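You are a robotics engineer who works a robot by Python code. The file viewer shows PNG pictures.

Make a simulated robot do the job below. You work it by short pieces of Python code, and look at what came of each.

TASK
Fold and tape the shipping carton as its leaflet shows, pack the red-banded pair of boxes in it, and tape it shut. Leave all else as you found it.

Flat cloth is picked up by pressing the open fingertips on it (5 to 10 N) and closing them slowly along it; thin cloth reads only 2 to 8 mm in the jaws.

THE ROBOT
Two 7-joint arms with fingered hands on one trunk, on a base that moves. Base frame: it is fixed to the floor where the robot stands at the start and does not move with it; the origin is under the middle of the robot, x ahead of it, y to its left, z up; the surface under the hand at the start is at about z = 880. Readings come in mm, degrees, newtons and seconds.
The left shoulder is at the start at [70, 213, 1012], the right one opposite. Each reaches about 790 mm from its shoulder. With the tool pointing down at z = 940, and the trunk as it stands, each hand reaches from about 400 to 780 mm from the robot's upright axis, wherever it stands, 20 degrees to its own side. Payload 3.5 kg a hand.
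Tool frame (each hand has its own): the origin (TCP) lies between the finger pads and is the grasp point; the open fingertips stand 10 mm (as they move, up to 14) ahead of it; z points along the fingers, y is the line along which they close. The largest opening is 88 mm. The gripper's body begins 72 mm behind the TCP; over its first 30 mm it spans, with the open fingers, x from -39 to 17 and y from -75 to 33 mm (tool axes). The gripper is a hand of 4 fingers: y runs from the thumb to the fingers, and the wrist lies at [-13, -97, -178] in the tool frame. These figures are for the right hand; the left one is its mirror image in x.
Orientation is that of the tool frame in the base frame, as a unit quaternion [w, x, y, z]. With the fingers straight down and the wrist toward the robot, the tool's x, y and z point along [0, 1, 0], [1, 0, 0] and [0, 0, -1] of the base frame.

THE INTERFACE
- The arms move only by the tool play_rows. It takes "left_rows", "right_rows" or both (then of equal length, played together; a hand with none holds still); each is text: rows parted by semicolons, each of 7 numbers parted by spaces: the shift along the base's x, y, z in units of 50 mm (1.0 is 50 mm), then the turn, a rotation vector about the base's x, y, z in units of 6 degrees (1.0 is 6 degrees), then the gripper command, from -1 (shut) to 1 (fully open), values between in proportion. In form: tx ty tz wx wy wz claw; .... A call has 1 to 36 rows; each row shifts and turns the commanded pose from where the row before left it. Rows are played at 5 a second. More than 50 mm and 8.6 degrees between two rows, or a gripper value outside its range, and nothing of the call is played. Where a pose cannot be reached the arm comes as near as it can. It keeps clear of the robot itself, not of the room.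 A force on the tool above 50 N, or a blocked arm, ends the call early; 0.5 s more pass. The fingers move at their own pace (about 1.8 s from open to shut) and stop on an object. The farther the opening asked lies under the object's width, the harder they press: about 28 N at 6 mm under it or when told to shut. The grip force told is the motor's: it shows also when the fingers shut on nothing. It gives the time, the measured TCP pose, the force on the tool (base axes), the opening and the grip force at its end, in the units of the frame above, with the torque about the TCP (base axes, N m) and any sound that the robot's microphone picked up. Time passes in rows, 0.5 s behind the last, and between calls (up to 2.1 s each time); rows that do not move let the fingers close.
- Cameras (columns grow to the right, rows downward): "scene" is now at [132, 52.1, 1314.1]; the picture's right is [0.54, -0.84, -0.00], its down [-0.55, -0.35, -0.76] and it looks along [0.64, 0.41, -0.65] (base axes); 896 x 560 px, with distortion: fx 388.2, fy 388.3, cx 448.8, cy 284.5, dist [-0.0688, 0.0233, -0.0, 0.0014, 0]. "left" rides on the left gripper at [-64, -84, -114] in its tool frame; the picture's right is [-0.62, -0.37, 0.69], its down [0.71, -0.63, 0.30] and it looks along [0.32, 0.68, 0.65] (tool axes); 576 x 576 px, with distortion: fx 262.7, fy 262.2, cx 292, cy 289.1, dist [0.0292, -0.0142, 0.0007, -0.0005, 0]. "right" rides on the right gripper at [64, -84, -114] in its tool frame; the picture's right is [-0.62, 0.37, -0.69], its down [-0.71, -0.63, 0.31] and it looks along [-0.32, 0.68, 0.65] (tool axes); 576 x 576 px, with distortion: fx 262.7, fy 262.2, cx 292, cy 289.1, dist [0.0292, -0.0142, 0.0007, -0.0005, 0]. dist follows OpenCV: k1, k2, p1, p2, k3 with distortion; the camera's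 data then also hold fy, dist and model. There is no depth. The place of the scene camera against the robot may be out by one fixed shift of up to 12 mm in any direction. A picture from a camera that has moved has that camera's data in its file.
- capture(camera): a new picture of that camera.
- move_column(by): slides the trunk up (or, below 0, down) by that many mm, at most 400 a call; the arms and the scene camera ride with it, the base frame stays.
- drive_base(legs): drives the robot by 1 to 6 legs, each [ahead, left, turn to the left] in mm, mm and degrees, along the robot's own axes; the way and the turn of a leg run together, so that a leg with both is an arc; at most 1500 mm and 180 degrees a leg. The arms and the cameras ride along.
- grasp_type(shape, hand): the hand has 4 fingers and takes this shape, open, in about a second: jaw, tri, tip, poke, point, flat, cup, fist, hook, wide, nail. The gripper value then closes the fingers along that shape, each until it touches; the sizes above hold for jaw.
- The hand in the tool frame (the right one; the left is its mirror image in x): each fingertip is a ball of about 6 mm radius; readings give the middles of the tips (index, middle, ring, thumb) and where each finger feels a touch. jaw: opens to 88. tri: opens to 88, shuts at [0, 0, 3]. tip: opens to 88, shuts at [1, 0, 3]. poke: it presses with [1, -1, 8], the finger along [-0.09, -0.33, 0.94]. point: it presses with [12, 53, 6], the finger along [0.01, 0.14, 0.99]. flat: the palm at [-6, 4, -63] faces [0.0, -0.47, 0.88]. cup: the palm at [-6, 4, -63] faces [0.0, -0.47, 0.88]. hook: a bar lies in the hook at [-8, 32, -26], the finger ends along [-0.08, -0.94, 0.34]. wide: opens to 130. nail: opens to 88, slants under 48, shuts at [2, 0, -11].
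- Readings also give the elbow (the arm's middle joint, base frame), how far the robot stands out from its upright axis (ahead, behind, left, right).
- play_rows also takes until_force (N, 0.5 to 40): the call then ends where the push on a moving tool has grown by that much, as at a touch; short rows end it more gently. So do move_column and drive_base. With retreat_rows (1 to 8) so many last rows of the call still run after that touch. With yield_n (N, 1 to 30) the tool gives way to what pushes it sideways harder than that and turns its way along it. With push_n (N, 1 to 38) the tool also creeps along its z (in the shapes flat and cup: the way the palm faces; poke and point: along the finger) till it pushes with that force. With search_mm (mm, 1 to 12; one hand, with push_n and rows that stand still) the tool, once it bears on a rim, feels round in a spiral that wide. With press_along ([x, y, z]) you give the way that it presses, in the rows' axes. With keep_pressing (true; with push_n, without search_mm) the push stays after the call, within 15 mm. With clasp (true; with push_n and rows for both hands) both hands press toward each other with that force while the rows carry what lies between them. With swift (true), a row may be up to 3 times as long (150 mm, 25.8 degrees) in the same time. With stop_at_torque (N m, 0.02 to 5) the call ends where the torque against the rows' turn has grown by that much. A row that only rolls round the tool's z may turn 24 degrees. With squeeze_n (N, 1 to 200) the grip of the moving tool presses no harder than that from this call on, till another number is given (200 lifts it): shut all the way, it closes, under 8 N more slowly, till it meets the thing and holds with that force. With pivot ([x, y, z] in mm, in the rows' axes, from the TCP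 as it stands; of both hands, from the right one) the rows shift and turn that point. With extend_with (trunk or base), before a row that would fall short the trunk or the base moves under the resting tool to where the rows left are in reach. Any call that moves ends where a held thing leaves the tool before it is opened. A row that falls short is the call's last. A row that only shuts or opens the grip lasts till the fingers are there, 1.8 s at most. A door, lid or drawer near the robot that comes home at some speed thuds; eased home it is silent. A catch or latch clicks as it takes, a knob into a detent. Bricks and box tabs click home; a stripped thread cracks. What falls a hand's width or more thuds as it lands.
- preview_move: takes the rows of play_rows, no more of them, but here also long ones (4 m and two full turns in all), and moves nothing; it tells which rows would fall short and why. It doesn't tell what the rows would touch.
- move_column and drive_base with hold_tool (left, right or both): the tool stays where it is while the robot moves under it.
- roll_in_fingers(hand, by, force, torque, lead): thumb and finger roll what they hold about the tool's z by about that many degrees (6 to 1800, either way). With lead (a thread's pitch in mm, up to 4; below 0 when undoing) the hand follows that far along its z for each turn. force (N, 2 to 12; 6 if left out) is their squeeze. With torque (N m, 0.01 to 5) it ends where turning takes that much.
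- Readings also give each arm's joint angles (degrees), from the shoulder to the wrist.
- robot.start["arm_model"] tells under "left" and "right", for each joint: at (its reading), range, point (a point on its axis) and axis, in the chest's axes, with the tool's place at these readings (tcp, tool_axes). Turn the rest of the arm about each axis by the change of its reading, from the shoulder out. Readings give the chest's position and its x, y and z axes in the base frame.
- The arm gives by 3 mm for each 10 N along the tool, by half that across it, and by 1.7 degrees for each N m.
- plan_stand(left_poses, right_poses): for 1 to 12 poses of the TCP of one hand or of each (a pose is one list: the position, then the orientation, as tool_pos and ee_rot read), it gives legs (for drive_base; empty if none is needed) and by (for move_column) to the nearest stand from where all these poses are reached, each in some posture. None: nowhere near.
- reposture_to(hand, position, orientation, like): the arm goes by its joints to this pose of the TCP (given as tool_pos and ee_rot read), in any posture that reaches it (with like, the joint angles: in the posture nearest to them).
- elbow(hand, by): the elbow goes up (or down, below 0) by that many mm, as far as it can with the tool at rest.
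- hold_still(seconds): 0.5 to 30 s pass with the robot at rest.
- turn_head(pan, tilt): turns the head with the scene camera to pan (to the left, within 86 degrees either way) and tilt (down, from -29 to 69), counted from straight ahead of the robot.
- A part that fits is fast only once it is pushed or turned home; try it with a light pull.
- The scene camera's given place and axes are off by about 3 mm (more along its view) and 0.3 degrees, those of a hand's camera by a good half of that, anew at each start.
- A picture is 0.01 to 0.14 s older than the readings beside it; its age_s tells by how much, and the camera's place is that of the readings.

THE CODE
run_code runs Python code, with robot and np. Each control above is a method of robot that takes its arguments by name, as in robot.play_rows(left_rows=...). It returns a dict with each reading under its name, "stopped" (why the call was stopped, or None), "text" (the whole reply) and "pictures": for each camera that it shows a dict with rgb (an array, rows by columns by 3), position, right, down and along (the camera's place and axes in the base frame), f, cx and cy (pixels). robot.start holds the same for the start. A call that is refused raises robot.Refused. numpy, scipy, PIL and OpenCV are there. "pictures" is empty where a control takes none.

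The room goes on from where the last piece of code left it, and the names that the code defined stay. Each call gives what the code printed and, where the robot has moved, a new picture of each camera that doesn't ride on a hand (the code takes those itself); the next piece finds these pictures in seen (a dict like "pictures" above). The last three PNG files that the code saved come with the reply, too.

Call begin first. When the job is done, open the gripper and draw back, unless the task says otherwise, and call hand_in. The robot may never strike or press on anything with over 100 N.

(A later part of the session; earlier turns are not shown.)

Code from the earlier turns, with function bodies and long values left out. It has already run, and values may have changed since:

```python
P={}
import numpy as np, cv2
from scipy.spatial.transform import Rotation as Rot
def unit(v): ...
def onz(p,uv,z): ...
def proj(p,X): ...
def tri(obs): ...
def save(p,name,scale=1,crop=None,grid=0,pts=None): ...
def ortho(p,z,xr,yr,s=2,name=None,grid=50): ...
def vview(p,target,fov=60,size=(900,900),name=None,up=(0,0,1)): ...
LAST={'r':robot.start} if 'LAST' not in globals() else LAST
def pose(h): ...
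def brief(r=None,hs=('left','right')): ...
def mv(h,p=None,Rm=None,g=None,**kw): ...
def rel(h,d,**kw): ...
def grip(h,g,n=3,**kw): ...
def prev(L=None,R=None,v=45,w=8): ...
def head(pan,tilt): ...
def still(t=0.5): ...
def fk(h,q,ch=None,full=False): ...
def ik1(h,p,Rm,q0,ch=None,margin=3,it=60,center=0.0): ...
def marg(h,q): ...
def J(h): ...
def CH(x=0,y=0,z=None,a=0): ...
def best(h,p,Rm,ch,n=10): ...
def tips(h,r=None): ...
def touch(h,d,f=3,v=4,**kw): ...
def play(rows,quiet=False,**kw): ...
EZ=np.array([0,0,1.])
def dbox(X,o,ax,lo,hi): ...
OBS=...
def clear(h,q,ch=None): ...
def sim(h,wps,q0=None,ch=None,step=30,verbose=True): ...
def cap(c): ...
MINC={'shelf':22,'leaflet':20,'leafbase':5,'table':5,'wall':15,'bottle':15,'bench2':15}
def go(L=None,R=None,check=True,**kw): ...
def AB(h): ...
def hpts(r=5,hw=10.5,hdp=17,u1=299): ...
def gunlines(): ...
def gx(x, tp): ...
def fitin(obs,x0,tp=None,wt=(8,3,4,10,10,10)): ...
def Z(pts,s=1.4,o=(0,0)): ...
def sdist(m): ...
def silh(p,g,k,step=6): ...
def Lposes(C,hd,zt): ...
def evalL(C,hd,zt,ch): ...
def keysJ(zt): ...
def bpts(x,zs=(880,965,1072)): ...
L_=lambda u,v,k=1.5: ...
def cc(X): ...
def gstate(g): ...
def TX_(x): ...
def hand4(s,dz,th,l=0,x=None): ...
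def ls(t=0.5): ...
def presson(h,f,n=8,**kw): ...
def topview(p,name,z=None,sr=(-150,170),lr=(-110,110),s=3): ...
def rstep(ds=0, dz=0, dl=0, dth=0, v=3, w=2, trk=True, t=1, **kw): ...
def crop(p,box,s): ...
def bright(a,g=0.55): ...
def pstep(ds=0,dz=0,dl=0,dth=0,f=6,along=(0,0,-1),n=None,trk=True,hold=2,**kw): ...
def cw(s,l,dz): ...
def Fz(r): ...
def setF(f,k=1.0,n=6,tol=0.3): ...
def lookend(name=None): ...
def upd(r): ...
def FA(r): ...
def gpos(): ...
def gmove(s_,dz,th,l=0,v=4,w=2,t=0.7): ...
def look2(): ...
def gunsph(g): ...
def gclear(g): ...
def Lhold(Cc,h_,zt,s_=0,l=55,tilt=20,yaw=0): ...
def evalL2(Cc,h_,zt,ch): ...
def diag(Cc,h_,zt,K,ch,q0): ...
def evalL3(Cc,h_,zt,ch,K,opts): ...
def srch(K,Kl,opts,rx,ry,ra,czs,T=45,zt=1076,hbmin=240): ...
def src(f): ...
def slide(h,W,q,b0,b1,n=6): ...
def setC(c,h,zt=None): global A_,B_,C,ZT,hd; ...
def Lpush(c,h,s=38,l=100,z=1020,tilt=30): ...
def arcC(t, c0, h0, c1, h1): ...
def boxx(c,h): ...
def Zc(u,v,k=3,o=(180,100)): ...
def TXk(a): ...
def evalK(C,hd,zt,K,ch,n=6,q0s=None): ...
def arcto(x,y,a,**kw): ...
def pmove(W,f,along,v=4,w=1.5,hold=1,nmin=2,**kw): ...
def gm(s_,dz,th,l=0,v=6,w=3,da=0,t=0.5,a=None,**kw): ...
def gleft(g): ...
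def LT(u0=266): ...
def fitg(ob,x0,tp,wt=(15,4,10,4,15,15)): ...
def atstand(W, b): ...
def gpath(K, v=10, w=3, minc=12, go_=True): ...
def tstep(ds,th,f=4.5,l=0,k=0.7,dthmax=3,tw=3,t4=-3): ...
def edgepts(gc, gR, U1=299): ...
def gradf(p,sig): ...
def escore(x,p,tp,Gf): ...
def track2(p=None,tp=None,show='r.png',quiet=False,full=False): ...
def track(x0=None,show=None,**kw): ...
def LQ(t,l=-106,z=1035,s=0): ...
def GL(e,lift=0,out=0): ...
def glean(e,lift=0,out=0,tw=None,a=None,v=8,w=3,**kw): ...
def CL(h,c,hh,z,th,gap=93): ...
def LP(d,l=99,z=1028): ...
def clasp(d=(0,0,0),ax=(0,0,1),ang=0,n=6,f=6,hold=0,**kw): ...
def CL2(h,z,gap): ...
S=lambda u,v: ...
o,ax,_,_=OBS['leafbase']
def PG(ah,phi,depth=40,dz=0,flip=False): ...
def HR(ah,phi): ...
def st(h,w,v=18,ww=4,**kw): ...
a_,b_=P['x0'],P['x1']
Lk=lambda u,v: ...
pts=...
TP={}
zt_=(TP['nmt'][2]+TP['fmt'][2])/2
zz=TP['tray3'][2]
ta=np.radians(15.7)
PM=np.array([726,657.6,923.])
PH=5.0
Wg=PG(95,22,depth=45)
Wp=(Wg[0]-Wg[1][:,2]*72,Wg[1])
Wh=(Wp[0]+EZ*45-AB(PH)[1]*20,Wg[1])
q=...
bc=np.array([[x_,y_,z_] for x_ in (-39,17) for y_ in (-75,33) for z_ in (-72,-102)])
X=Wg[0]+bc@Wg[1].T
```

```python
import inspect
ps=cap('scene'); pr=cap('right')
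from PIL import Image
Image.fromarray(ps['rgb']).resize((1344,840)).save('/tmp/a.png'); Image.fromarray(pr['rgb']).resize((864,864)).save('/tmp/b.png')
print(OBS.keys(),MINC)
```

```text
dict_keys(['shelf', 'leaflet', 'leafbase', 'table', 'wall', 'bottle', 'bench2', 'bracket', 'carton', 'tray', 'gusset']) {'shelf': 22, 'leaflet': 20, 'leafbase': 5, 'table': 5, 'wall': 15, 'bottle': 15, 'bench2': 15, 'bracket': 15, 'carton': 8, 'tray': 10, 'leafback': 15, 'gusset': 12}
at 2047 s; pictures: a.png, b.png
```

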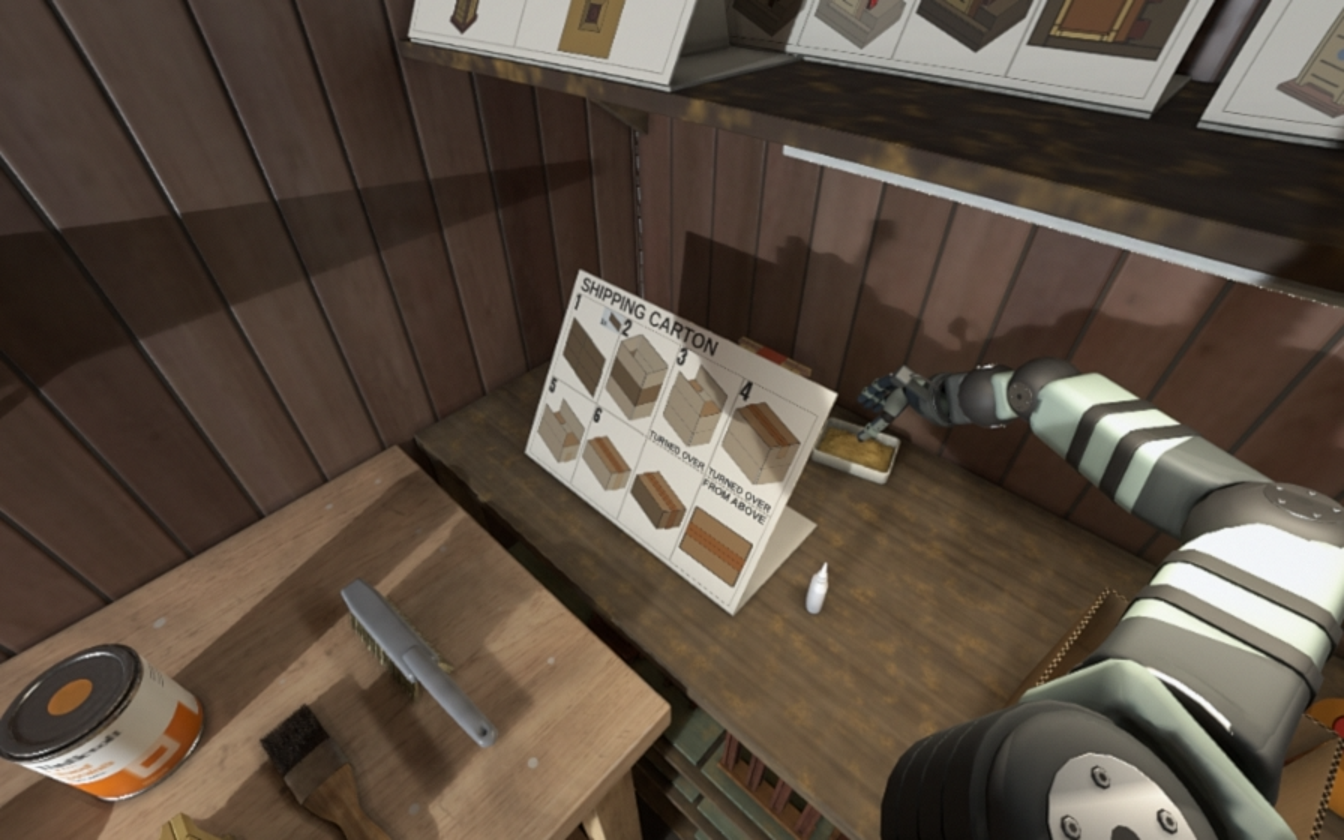

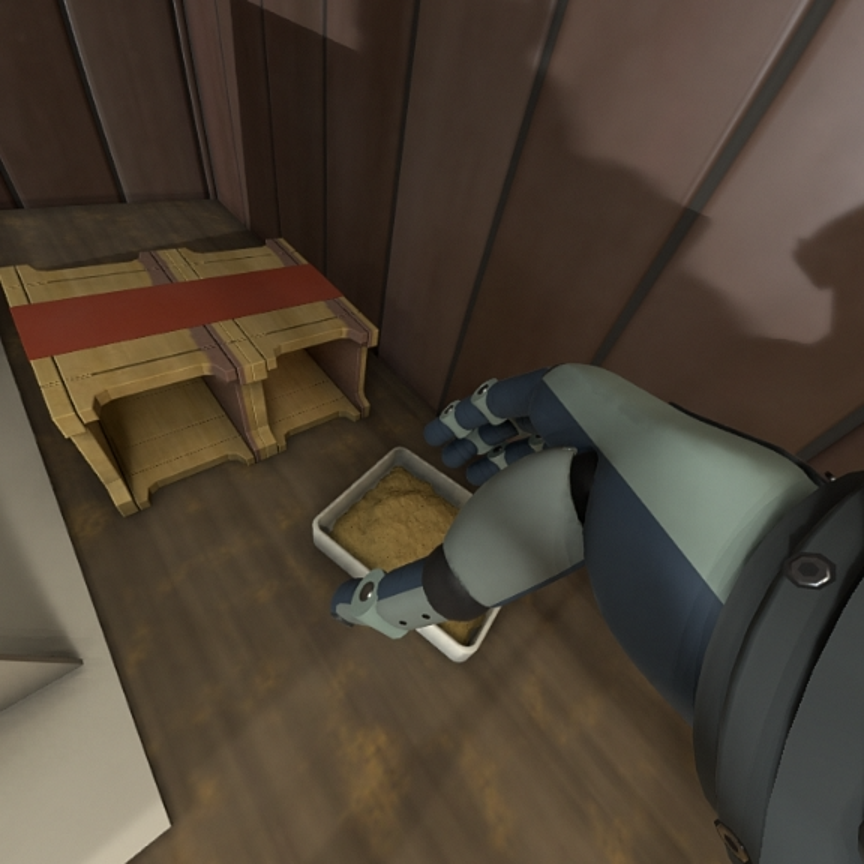

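```python
r=grip('right',-0.1); print(r['right_opening'] if 'right_opening' in r else [k for k in r if 'right' in k])
st('right',Wh); st('right',Wp,v=12)
pr=cap('right'); ps=cap('scene')
a,t=AB(PH)
pts=[PM+a*s+EZ*z for s in (-88,0,88) for z in (-43,45)]
print(PM,a,t)
save(pr,'b',scale=1.6,pts=pts); save(ps,'a',scale=2,crop=(400,150,750,400))
```

```text
> left_mean force: [0.04, 0.0, 0.01]
   > right_mean force: [0.07, 0.1, -0.26]
   > stops so far: 2
 R pos [743.6 517.1 998.6] y [0.84, 0.54, -0.0] z [-0.31, 0.48, -0.82] F [0.5, 0.3, 0.8] T [0.04, -0.02, 0.0] w 40.5 g 0.1 J [104, 102, 67, 77, 32, -4, -45]
['right_tool_pos', 'right_ee_rot', 'right_contact_force', 'right_mean force', 'right_wrist_torque', 'right_width', 'right_grasp_force', 'right_shape', 'right_fingertips', 'right_joint angles', 'right_elbow', "right joints allow a turn about the tool's z of"]
  [732. 621. 996.] elb [ 577.  220. 1229.] F [-0.1, 0.1, 0.7] {'leaflet': 49} [100, 84, 36, 79, -20, 25, 6] None
  [726. 636. 949.] elb [ 567.  274. 1213.] F [-0.4, -0.2, -0.7] {'bottle': 49, 'tray': 30, 'gusset': 33} [87, 72, 33, 69, -27, 29, 18] None
[726.  657.6 923. ] [1.  0.1 0. ] [-0.1  1.   0. ]
Traceback (most recent call last):
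  File "code303", line 7, in <module>
    save(pr,'b',scale=1.6,pts=pts); save(ps,'a',scale=2,crop=(400,150,750,400))
    ~~~~^^^^^^^^^^^^^^^^^^^^^^^^^^
ValueError: unknown file extension:
at 2052 s; pictures: scene
```

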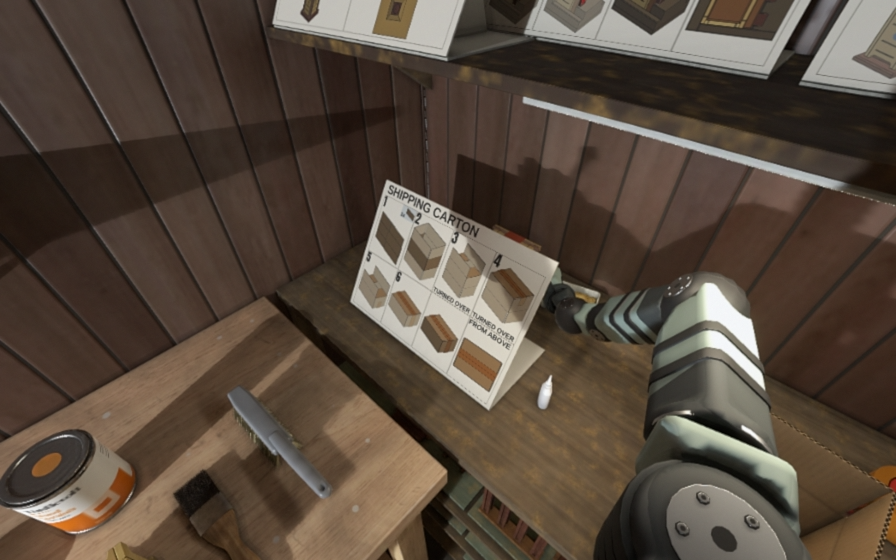

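```python
save(pr,'/tmp/b.png',scale=1.8,pts=pts)
print(np.round(tips('right')))
```

```text
[[752. 642. 952.]
 [753. 638. 940.]
 [754. 629. 928.]
 [700. 635. 949.]]
at 2052 s; pictures: b.png
```

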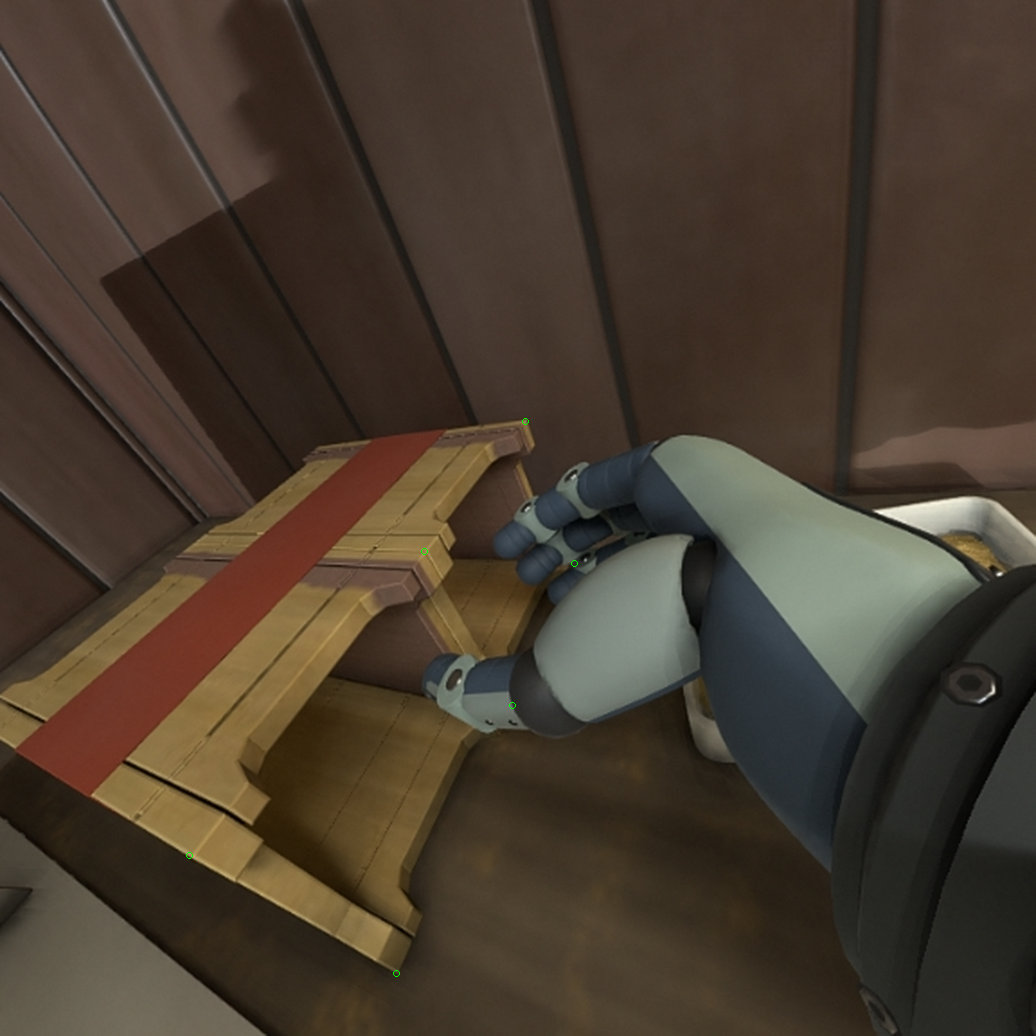

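```python
Wm=PG(95,22,depth=10,dz=8)
r=st('right',Wm,v=8,until_force=3,check=False)
if not r['stopped']: r=st('right',Wg,v=6,until_force=3,check=False)
pr=cap('right'); save(pr,'/tmp/b.png',scale=1.8,pts=pts); print(np.round(tips('right'))); print(r['right_fingertips'])
```

```text
[725. 666. 931.] elb [ 548.  308. 1196.] F [-0.8, 0.5, -0.3] {'table': 44, 'bottle': 42, 'tray': 12, 'gusset': 17} [80, 64, 35, 59, -24, 29, 26] None
  [722. 701. 923.] elb [ 526.  335. 1173.] F [-0.7, -0.4, -0.1] {'leaflet': 37, 'leafbase': 45, 'table': 37, 'bottle': 36, 'tray': 7, 'gusset': 16} [74, 57, 38, 47, -20, 26, 34] None
[[748. 708. 926.]
 [749. 703. 913.]
 [750. 695. 901.]
 [696. 700. 923.]]
[[4.8, 25.8, 3.0], [-8.7, 26.6, 3.2], [-22.9, 26.8, -0.1], [0.3, -26.7, 1.5]]
at 2057 s; pictures: scene, b.png
```

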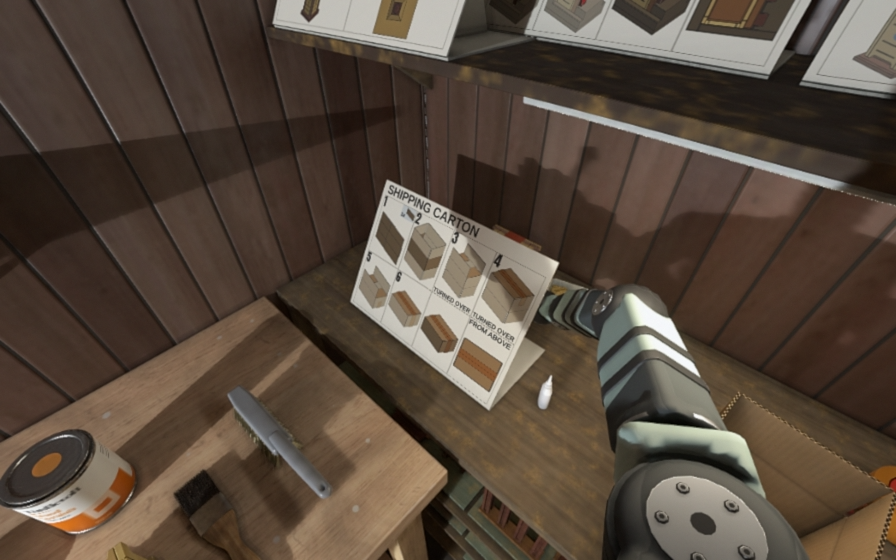

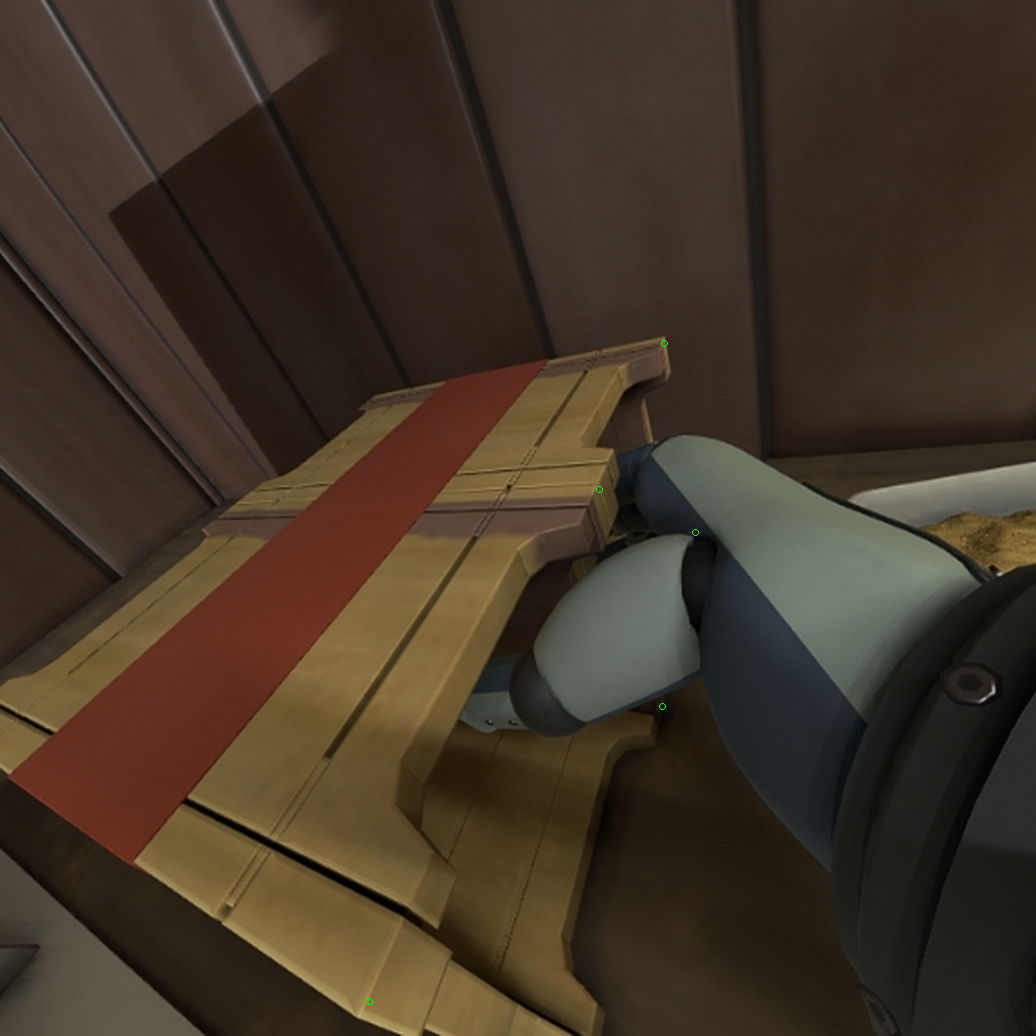

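```python
r=grip('right',-1,n=8,squeeze_n=25)
print(r['right_fingertips'])
r=rel('right',(0,0,15),v=4); r=still(); brief(r,('right',)); print(r['right_mean force'])
pr2=cap('right'); save(pr2,'/tmp/b.png',scale=1.8); print(r['text'][-900:])
```

```text
> left_mean force: [0.04, -0.01, 0.01]
   > right_mean force: [0.84, 0.44, 0.6]
   > right_touch: [[0.6, 7.4, 3.2], [-8.0, 7.4, 3.1], [-23.6, 8.3, -0.3], [-0.5, -7.7, 1.8]]
   > stops so far: 2
 R pos [724.  701.1 924.1] y [1.0, 0.09, 0.0] z [-0.08, 0.92, -0.37] F [0.9, 1.6, 1.8] T [0.07, -0.14, 0.0] w 10.1 g 25.2 J [74, 57, 38, 47, -20, 26, 34]
[[1.7, 10.7, 2.5], [-9.6, 11.5, 2.7], [-22.9, 11.2, -0.3], [0.3, -12.2, 2.5]]
   > right_touch: [[2.2, 8.2, 3.1], [-9.3, 6.8, 2.4], [-23.3, 7.3, 0.0], [-0.1, -8.6, 1.7]]
   > stops so far: 2
 R pos [721.4 700.7 939.1] y [1.0, 0.08, -0.0] z [-0.08, 0.92, -0.38] F [0.7, -0.5, -3.7] T [-0.08, -0.03, -0.02] w 10.1 g 25.0 J [79, 59, 37, 52, -19, 26, 30]
 R pos [721.5 700.6 939.1] y [1.0, 0.08, -0.0] z [-0.08, 0.92, -0.38] F [0.4, -0.8, -4.1] T [-0.08, 0.01, 0.0] w 10.1 g 25.0 J [79, 59, 37, 52, -19, 26, 30]
[0.47, 0.14, -3.24]
, 138.7, 11.6, -19.9, 6.7]
left_elbow: [-435.7, 184.5, 1219.2]
right_tool_pos: [721.5, 700.6, 939.1]
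right_ee_rot: [-0.413, 0.562, 0.61, 0.377]
right_contact_force: [0.4, -0.8, -4.1]
right_mean force: [0.47, 0.14, -3.24]
right_wrist_torque: [-0.08, 0.01, 0.0]
right_width: 10.1
right_grasp_force: 25.0
right_shape: jaw
right_fingertips: [[2.2, 11.1, 2.3], [-9.6, 11.5, 2.7], [-22.7, 11.1, 0.0], [0.3, -12.2, 2.5]]
right_touch: [[2.5, 8.4, 2.2], [-8.3, 7.0, 3.5], [-24.0, 6.8, -0.5], [0.0, -8.1, 1.7]]
right_joint angles: [79.3, 59.4, 37.3, 52.4, -18.9, 26.3, 30.4]
right_elbow: [534.6, 330.4, 1188.5]
trunk travel left (down, up): [-807.0, 33.0]
robot x, y, heading: [68.0, 118.4, 87.9]
stands out: [622.0, 265.0, 574.0, 679.0]
chest position: [69.4, 121.2, 1243.1]
chest axes: [[0.0367, 0.9993, -0.0027], [-0.9993, 0.0367, 0.001], [0.0011, 0.0027, 1.0]]
head pan, tilt: [-40.0, 42.0]
stops so far: 2
at 2062 s; pictures: scene, b.png
```

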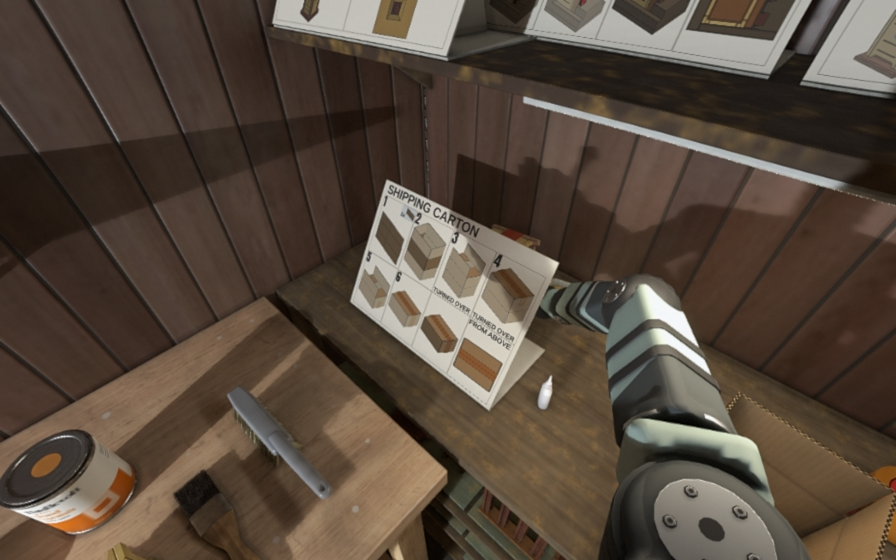

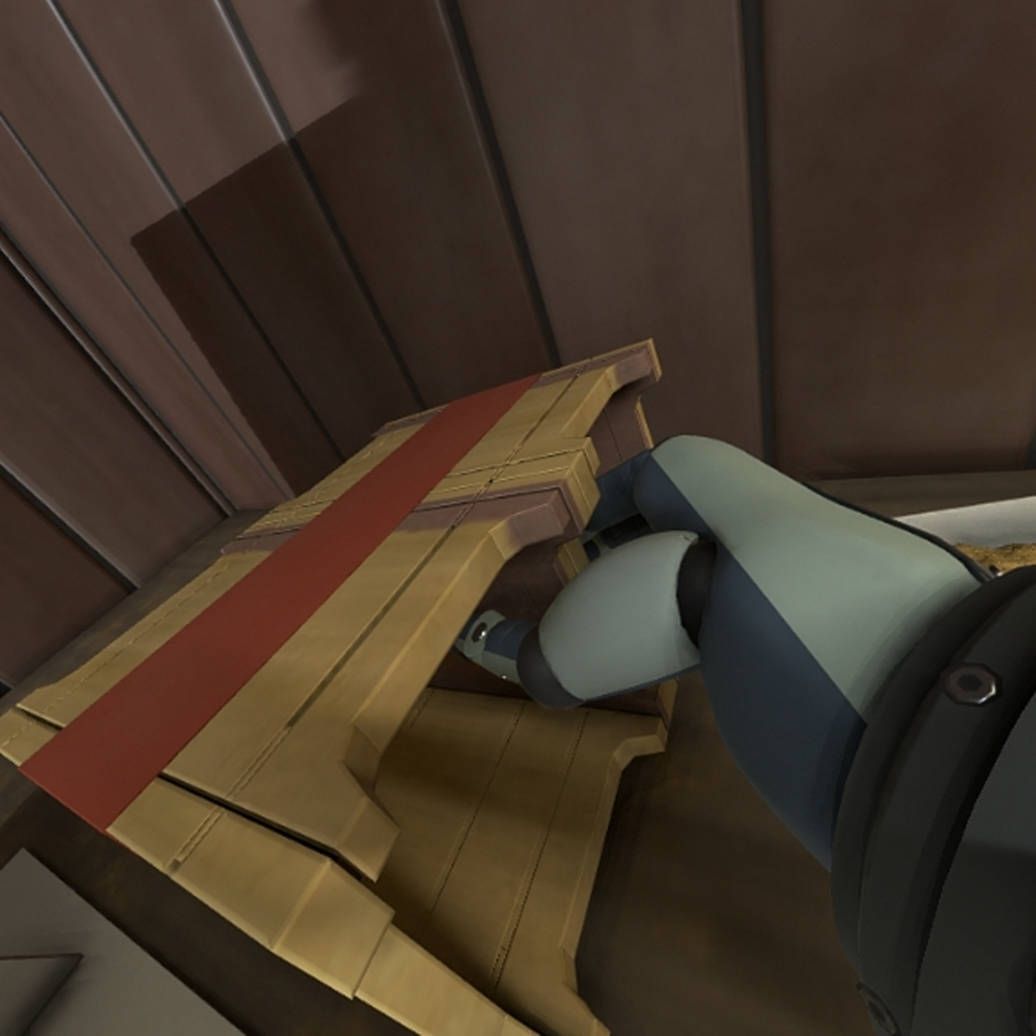

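```python
r=rel('right',(0,0,20),v=4,quiet=True); r=still(); brief(r,('right',)); print(r['right_mean force'],r['right_touch'])
pr3=cap('right'); save(pr3,'/tmp/b.png',scale=1.8)
```

```text
R pos [722.1 702.  960.6] y [1.0, 0.08, -0.0] z [-0.08, 0.92, -0.38] F [-0.4, 0.6, -3.0] T [-0.11, -0.06, 0.0] w 10.1 g 24.9 J [85, 62, 36, 57, -17, 26, 27]
[-0.31, -0.07, -3.56] [[1.8, 8.0, 3.3], [-9.2, 6.5, 2.4], [-23.6, 7.1, -0.2], [-0.3, -8.4, 2.1]]
at 2064 s; pictures: scene, b.png
```

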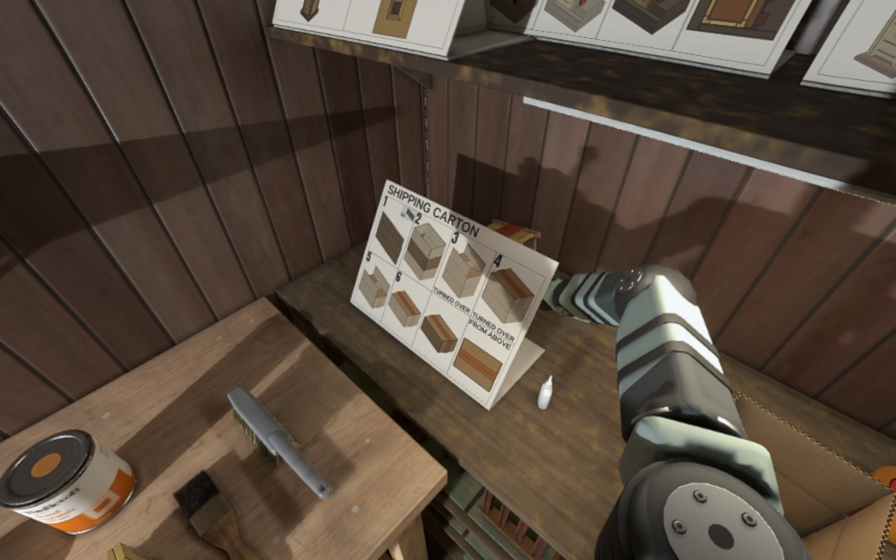

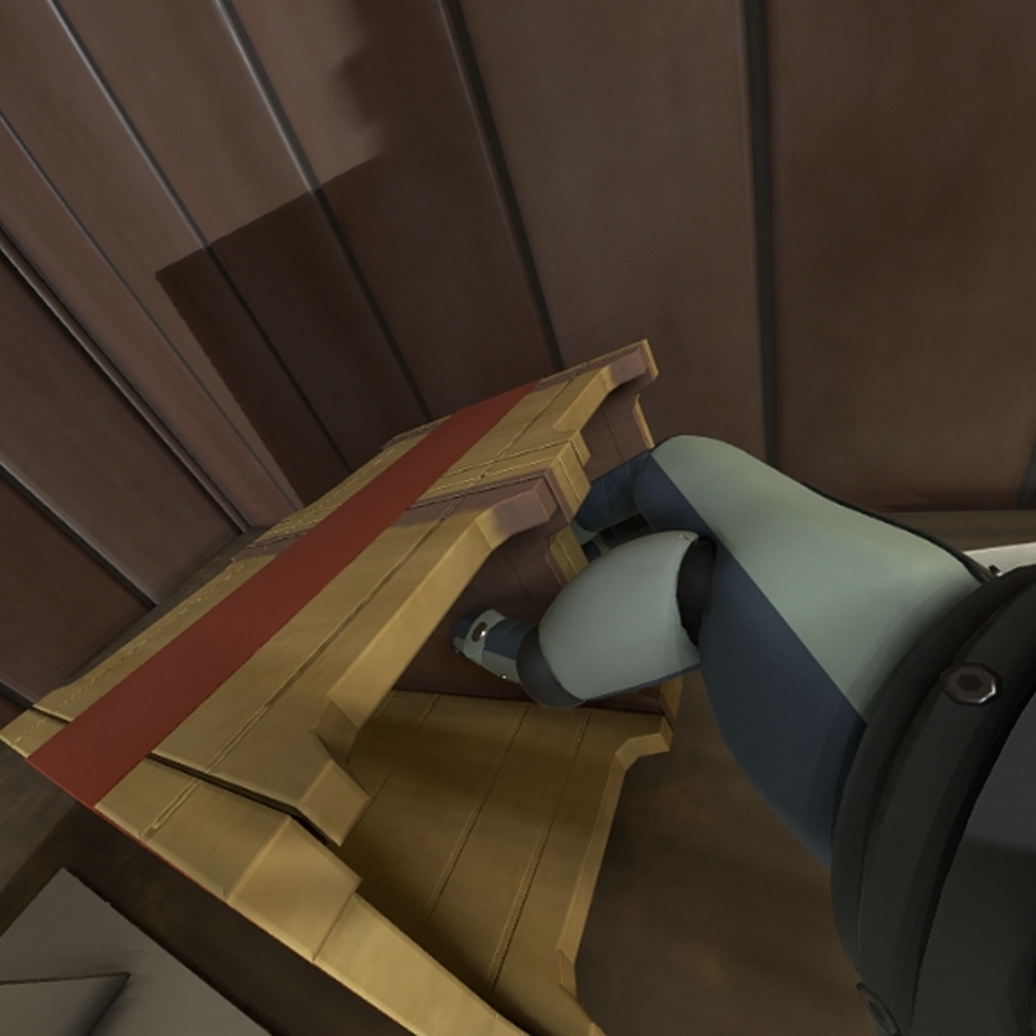

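```python
from scipy.optimize import least_squares
f0=np.array([(545,360),(446,382),(136,862),(10,778),(665,338)])/1.8
X=np.array([onz(pr,u,v,968) for u,v in f0]); a,t=AB(PH); PC0=PM+t*70+EZ*1; RP0=np.c_[a,t,EZ]
PL=(X-PC0)@RP0; print(np.round(PL,1))
def fitpair(p,uv,PLs,c0,R0):
    def res(x):
        Rm=Rot.from_rotvec(x[3:]).as_matrix()@R0; W=c0+x[:3]+PLs@Rm.T
        return (np.array([proj(p,w) for w in W])-uv).ravel()
    s=least_squares(res,np.zeros(6),x_scale=[10]*3+[.1]*3); Rm=Rot.from_rotvec(s.x[3:]).as_matrix()@R0; c=c0+s.x[:3]
    cs=np.array([c+Rm@np.array([i*88,j*70,k*44]) for i in(-1,1) for j in(-1,1) for k in(-1,1)])
    print('c',np.round(c),'rot',np.round(np.degrees(s.x[3:]),1),'zmin',cs[:,2].min().round(),'res',np.abs(s.fun).max().round(1)); return c,Rm
for p,uv in ((pr2,[(541,374),(450,403),(108,831),(20,768),(653,340)]),(pr3,[(539,380),(456,412),(96,806),(27,759),(646,340)])):
    c,Rm=fitpair(p,np.array(uv)/1.8,PL,PC0,RP0)
r=still(2); pr4=cap('right'); print(np.abs(pr4['rgb'].astype(int)-pr3['rgb']).mean()); save(pr4,'/tmp/b.png',scale=1.8)
```

```text
Traceback (most recent call last):
  File "code308", line 3, in <module>
    X=np.array([onz(pr,u,v,968) for u,v in f0]); a,t=AB(PH); PC0=PM+t*70+EZ*1; RP0=np.c_[a,t,EZ]
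                ~~~^^^^^^^^^^^^
TypeError: onz() takes 3 positional arguments but 4 were given
at 2064 s; pictures: none, as the robot has not moved
```

```python
X=np.array([onz(pr,uv,968) for uv in f0]); a,t=AB(PH); PC0=PM+t*70+EZ*1; RP0=np.c_[a,t,EZ]
PL=(X-PC0)@RP0; print(np.round(PL,1))
def fitpair(p,uv,PLs,c0,R0):
    def res(x):
        Rm=Rot.from_rotvec(x[3:]).as_matrix()@R0; W=c0+x[:3]+PLs@Rm.T
        return (np.array([np.ravel(proj(p,w))[:2] for w in W])-uv).ravel()
    s=least_squares(res,np.zeros(6),x_scale=[10]*3+[.1]*3); Rm=Rot.from_rotvec(s.x[3:]).as_matrix()@R0; c=c0+s.x[:3]
    cs=np.array([c+Rm@np.array([i*88,j*70,k*44]) for i in(-1,1) for j in(-1,1) for k in(-1,1)])
    print('c',np.round(c),'rot',np.round(np.degrees(s.x[3:]),1),'zmin',cs[:,2].min().round(),'res',np.abs(s.fun).max().round(1)); return c,Rm
for p,uv in ((pr2,[(541,374),(450,403),(108,831),(20,768),(653,340)]),(pr3,[(539,380),(456,412),(96,806),(27,759),(646,340)])):
    c,Rm=fitpair(p,np.array(uv)/1.8,PL,PC0,RP0)
r=still(2); pr4=cap('right'); print(np.abs(pr4['rgb'].astype(int)-pr3['rgb']).mean()); save(pr4,'/tmp/b.png',scale=1.8)
```

```text
[[ 95.8 -20.1  44. ]
 [ 93.1  30.4  44. ]
 [-89.1 -23.6  44. ]
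 [-89.5  27.8  44. ]
 [ 92.8 -69.7  44. ]]
c [718. 728. 935.] rot [-6.5  1.9 -0.8] zmin 880.0 res 0.4
c [720. 728. 955.] rot [-10.2   3.2  -1.2] zmin 894.0 res 1.0
5.8613180780607
at 2066 s; pictures: scene, b.png
```

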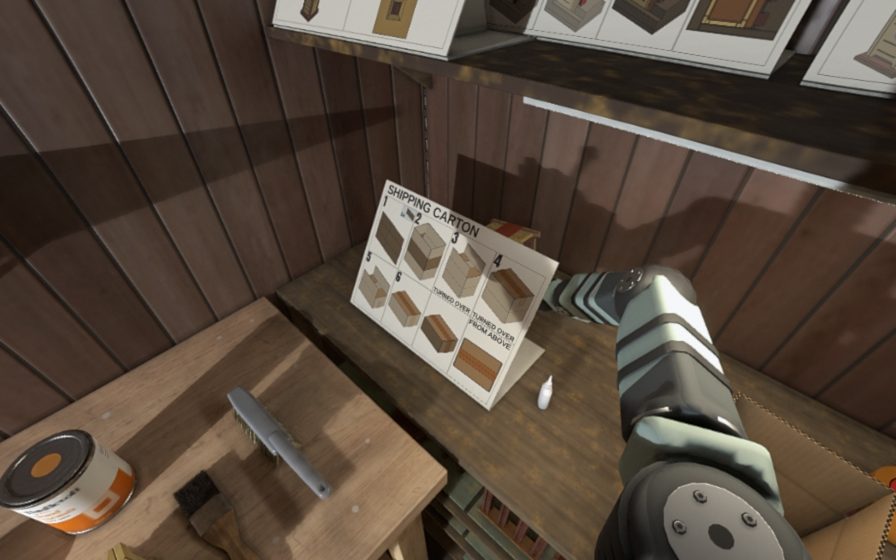

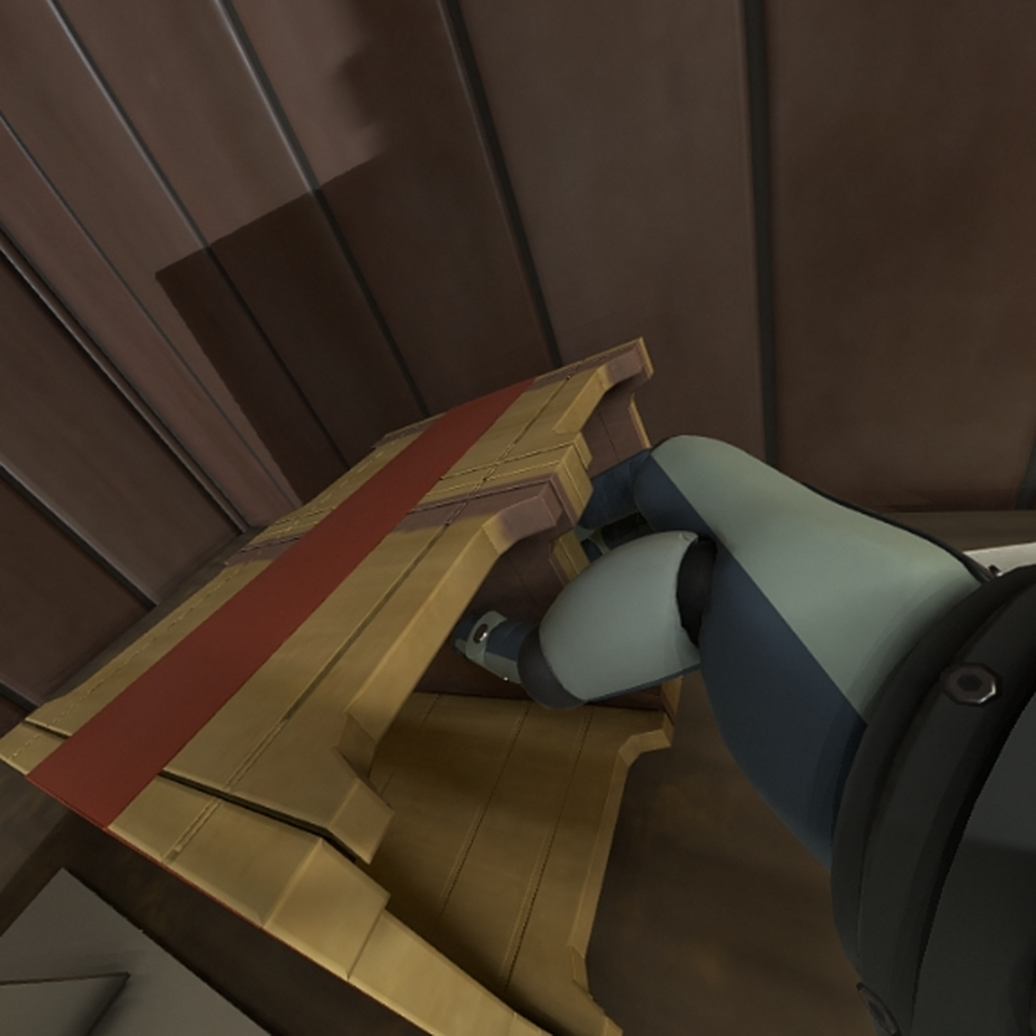

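```python
def pairpts(p,Rm):
    g=np.array([[i*92,j*72,k*46] for i in(-1,-.5,0,.5,1) for j in(-1,0,1) for k in(-1,1)])
    return p+(PT_c+g@PT_R.T)@Rm.T
p0,R0=pose('right'); PT_c=R0.T@(c-p0); PT_R=R0.T@Rm
def pclear(p,Rm_):
    X=pairpts(p,Rm_); return {k:round(float(dbox(X,*o).min())) for k,o in OBS.items() if dbox(X,*o).min()<70}
W1=(np.array([724,698,1010.]),HR(95,16)); W2=(np.array([742,480,1030.]),HR(95,16)); W3=(np.array([725,400,1130.]),HR(100,16))
for W in (W1,W2,W3): print(pclear(*W))
q=J('right')
for W in (W1,W2,W3): q,*_=sim('right',[W],q0=q)
print(prev(R=[W1,W2,W3]))
print(LAST['r']['chest position'],robot.start['arm_model']['right'].keys())
```

```text
{'wall': 50, 'tray': 55, 'gusset': 67}
{'wall': 52, 'tray': 58, 'gusset': 35}
{'leaflet': 36}
 sim right: err 0 margin 59 q [92, 68, 36, 64, -21, 28, 22] elb [ 557.  300. 1224.] {'leaflet': 34, 'bottle': 65, 'tray': 62, 'gusset': 18}
 sim right: err 0 margin 30 q [100, 117, 48, 97, -21, 12, -16] elb [ 555.   63. 1203.] {'leaflet': 42, 'bottle': 70, 'carton': -6, 'gusset': 37}
 sim right: err 0 margin 11 q [81, 136, 76, 111, -9, 0, -11] elb [ 504.  -19. 1264.] {'carton': -11}
every row is in reach
right fingertips at the last pose, as now bent (base frame): [[735.0, 405.0, 1131.0], [736.0, 402.0, 1117.0], [737.0, 395.0, 1105.0], [713.0, 399.0, 1126.0]]
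{'stopped': None, 'text': 'every row is in reach\nright fingertips at the last pose, as now bent (base frame): [[735.0, 405.0, 1131.0], [736.0, 402.0, 1117.0], [737.0, 395.0, 1105.0], [713.0, 399.0, 1126.0]]', 'every row is in reach': '', 'right fingertips at the last pose, as now bent (base frame)': [[735.0, 405.0, 1131.0], [736.0, 402.0, 1117.0], [737.0, 395.0, 1105.0], [713.0, 399.0, 1126.0]], 'pictures': {}}
[69.5, 121.2, 1243.1] dict_keys(['at', 'range', 'point', 'axis', 'slides', 'tcp', 'tool_axes'])
at 2066 s; pictures: scene
```

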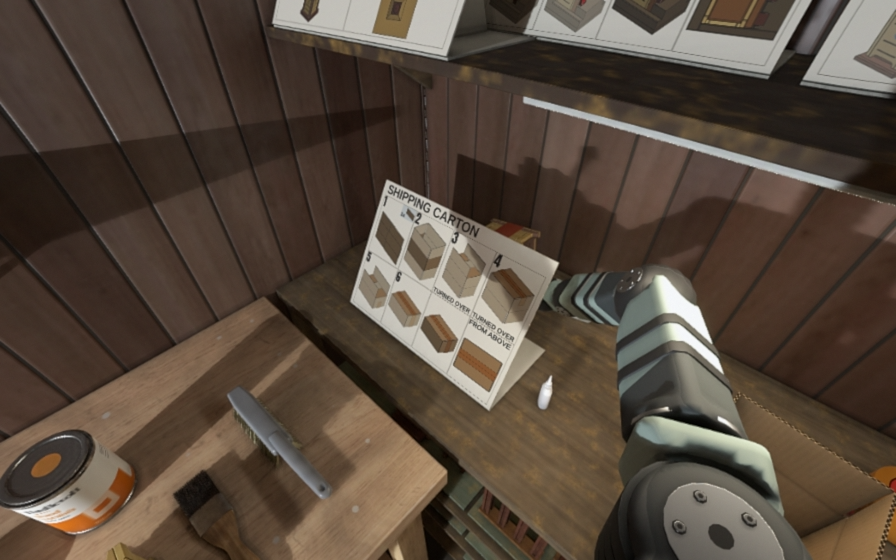

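```python
W1=(np.array([727,690,1020.]),HR(95,16)); W2=(np.array([735,620,1130.]),HR(95,14))
for W in (W1,W2): print(pclear(*W))
q=J('right')
for W in (W1,W2): q,*_=sim('right',[W],q0=q)
st('right',W1,v=8,ww=1.5); r=still(); print(r['right_mean force'])
st('right',W2,v=10,ww=1.5); r=still(); print(r['right_mean force'],r['right_width'])
pr4=cap('right'); save(pr4,'/tmp/b.png',scale=1.4)
head(-86,50); save(cap('scene'),'/tmp/a.png',scale=1.3)
```

```text
{'wall': 48, 'tray': 61, 'gusset': 61}
{'leaflet': 68, 'wall': 46}
 sim right: err 0 margin 59 q [95, 70, 35, 67, -21, 27, 20] elb [ 562.  288. 1229.] {'leaflet': 35, 'bottle': 65, 'tray': 59, 'gusset': 19}
 sim right: err 0 margin 47 q [122, 100, 49, 91, 1, 23, -10] elb [ 580.  155. 1210.] {'leaflet': 27, 'gusset': 44}
  [ 728.  691. 1018.] elb [ 560.  288. 1229.] F [-0.4, -0.1, -4.4] {'leaflet': 41, 'gusset': 34} [95, 70, 35, 66, -22, 27, 20] None
[-0.09, 0.02, -3.55]
  [ 733.  619. 1131.] elb [ 577.  152. 1212.] F [0.2, -0.6, -3.7] {'leaflet': 42} [122, 101, 49, 91, 1, 23, -10] None
[0.21, 0.12, -3.92] 9.3
at 2074 s; pictures: scene, b.png, a.png
```

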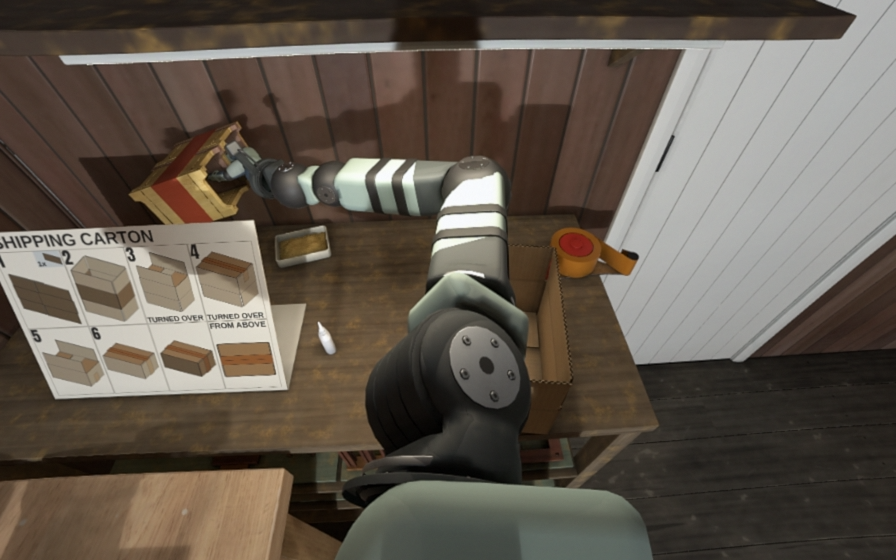

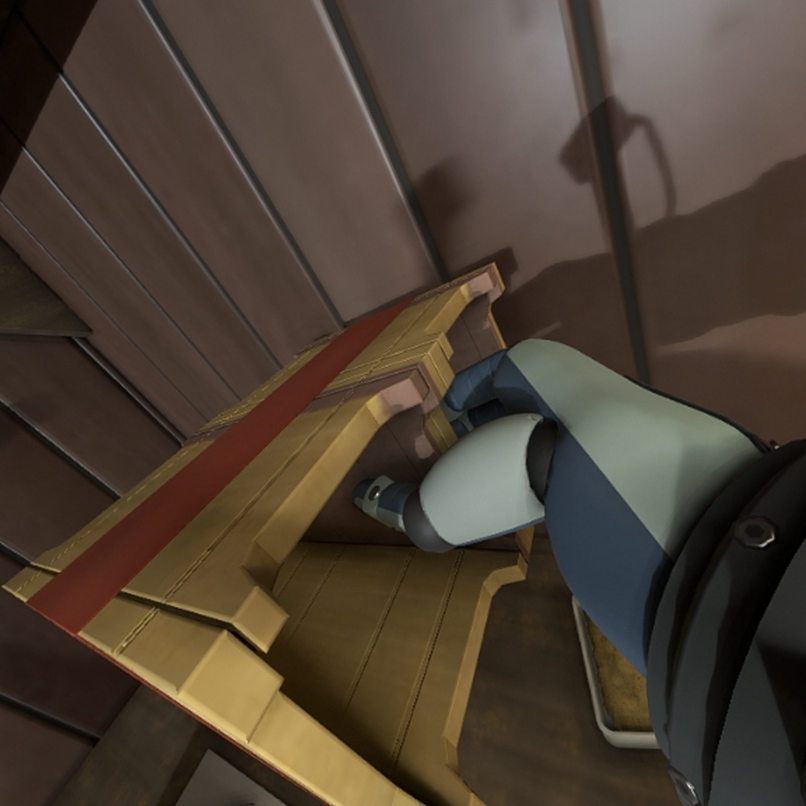

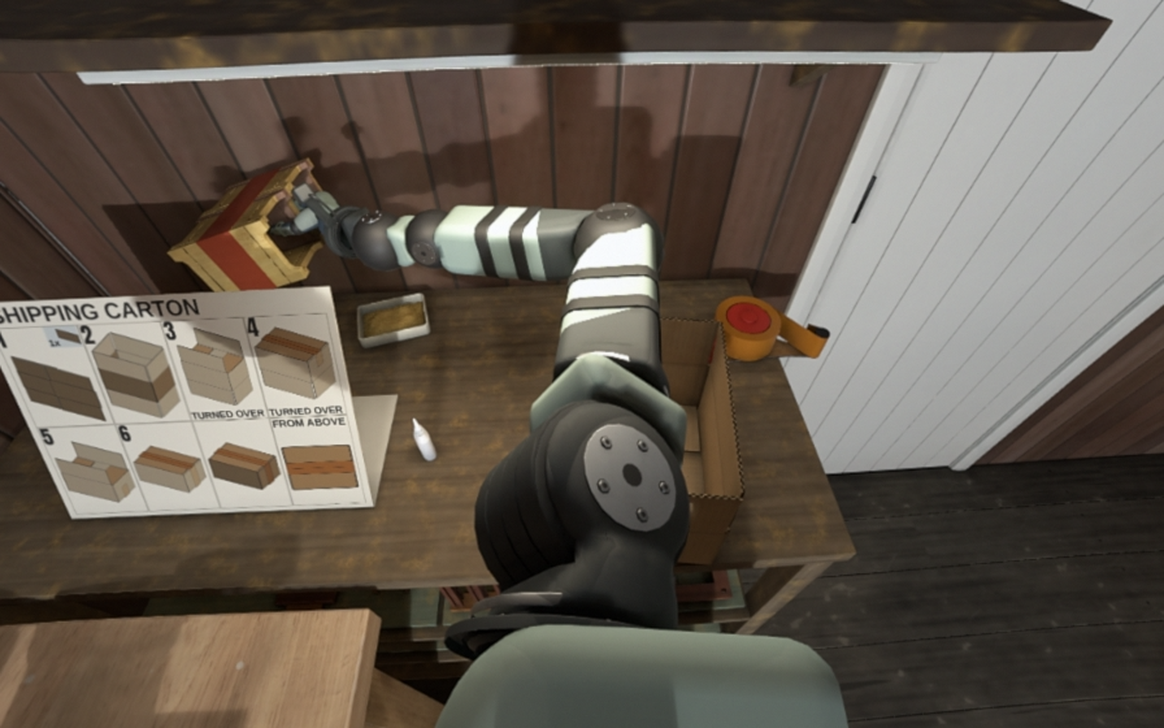

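```python
FD=unit(np.array([0,.88,.47])); PN=unit(np.array([0,-.47,.88])); FT=np.array([0,95,-16.])
def PAD(h,c,ang,z,gam=18,half=95,tip=None,toe=0):
    # c: pair centre, ang: robot-facing direction (tube axis), paddles at the two ends
    f,l=AB(ang); n=l if h=='right' else -l
    d=-EZ*np.cos(np.radians(gam))+f*np.sin(np.radians(gam))
    d2=d*np.cos(np.radians(toe))+n*np.sin(np.radians(toe)); n2=n*np.cos(np.radians(toe))-d*np.sin(np.radians(toe))
    M=np.c_[d2,n2,np.cross(d2,n2)]@np.c_[FD,PN,np.cross(FD,PN)].T
    t_=(FT if tip is None else tip)*np.array([1 if h=='right' else -1,1,1])
    return np.r_[c,z]-n*half-M@t_,M
bk=dict(OBS); 
for bx_ in (-60,20,90):
  for z in (940,1140):
    ch=CH(bx_,-125,1270,5)
    W=PAD('right',(470,-85),5,z); print(bx_,z,best('right',*W,ch,n=14))
print(fk('right',J('right'),None,True)[2][:3])
```

```text
-60 940 m38 q[104, 35, 61, 106, 37, 2, 66] elb[ 290. -458. 1317.]
-60 1140 m32 q[129, 35, 68, 105, 52, -22, 76] elb[ 244. -461. 1425.]
20 940 m19 q[104, 39, 62, 125, 41, 14, 75] elb[ 360. -478. 1315.]
20 1140 m20 q[133, 41, 74, 124, 54, -18, 90] elb[ 303. -488. 1428.]
90 940 m5 q[106, 37, 59, 139, 41, 25, 86] elb[ 433. -471. 1326.]
90 1140 m5 q[135, 43, 82, 139, 57, -17, 104] elb[ 360. -500. 1432.]
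[[ 219.3  182.8 1243.7]
 [ 286.7  180.3 1243.5]
 [ 373.2  163.3 1234.6]]
at 2074 s; pictures: none, as the robot has not moved
```

```python
def ride(h,q,b0,b1,n=8):
    mc={}
    for t_ in np.linspace(0,1,n+1):
        b=np.array(b0)+(np.array(b1)-np.array(b0))*t_
        for k,v in clear(h,q,CH(b[0],b[1],b[3],b[2])).items(): mc[k]=min(mc.get(k,999),v)
    return {k:round(v) for k,v in mc.items() if v<70}
def slide2(h,W,q,b0,b1,n=8):
    mm=999; me=0; mc={}
    for t_ in np.linspace(0,1,n+1)[1:]:
        b=np.array(b0)+(np.array(b1)-np.array(b0))*t_; ch=CH(b[0],b[1],b[3],b[2])
        q,e=ik1(h,W[0],W[1],q,ch,margin=2,it=14,center=3); mm=min(mm,marg(h,q)); me=max(me,e)
        for k,v in clear(h,q,ch).items(): mc[k]=min(mc.get(k,999),v)
    print(' slide err %.0f m %.0f'%(me,mm),np.round(q).astype(int).tolist(),np.round(fk(h,q,ch,True)[2][3]),{k:round(v) for k,v in mc.items() if v<70}); return q
Z=1243; B0=(68,118,88,Z); B1=(70,-170,88,Z); B2=(-20,-130,50,Z); B3=(-170,-20,8,Z)
cH=lambda b:CH(b[0],b[1],b[3],b[2])
q=J('right'); ql=J('left')
print(ride('right',q,B0,B1),ride('left',ql,B0,B1)); print(fk('right',q,cH(B1))[0])
Wa=(np.array([640,300,1175.]),HR(75,14)); q,*_=sim('right',[Wa],q0=q,ch=cH(B1)); print(pclear(*Wa))
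q=slide2('right',Wa,q,B1,B2); print(ride('left',ql,B1,B2))
Wb=(np.array([530,130,1175.]),HR(35,14)); q,*_=sim('right',[Wb],q0=q,ch=cH(B2)); print(pclear(*Wb))
q=slide2('right',Wb,q,B2,B3); print(ride('left',ql,B2,B3))
Wc=(np.array([447,-100,1175.]),HR(5,14)); q,*_=sim('right',[Wc],q0=q,ch=cH(B3))
Wd=(np.array([447,-100,925.]),HR(5,20)); q,*_=sim('right',[Wd],q0=q,ch=cH(B3)); print(pclear(*Wd))
```

```text
{'leaflet': 41, 'carton': 46} {}
[ 735.   327.9 1131.7]
 sim right: err 0 margin 25 q [138, 97, 47, 119, 40, 73, 22] elb [ 582. -115. 1219.] {'carton': 48}
{}
 slide err 0 m 29 [111, 31, 51, 79, 22, 45, 41] [ 451. -106. 1324.] {'shelf': 21}
{}
 sim right: err 0 margin 2 q [134, -17, 22, 111, 81, 7, 149] elb [ 255.   13. 1419.] {'shelf': 60}
{'carton': 47}
 slide err 0 m 3 [112, -20, 45, 55, 57, 33, 84] [ 165.  -67. 1326.] {}
{}
 sim right: err 0 margin 3 q [131, -19, 29, 99, 81, 14, 138] elb [ 134.  -84. 1403.] {}
 sim right: err 5 margin 2 q [85, -21, 19, 66, 82, 27, 137] elb [ 178.  -72. 1195.] {'table': 42, 'carton': 24}
{'table': 0, 'carton': 18}
at 2074 s; pictures: none, as the robot has not moved
```

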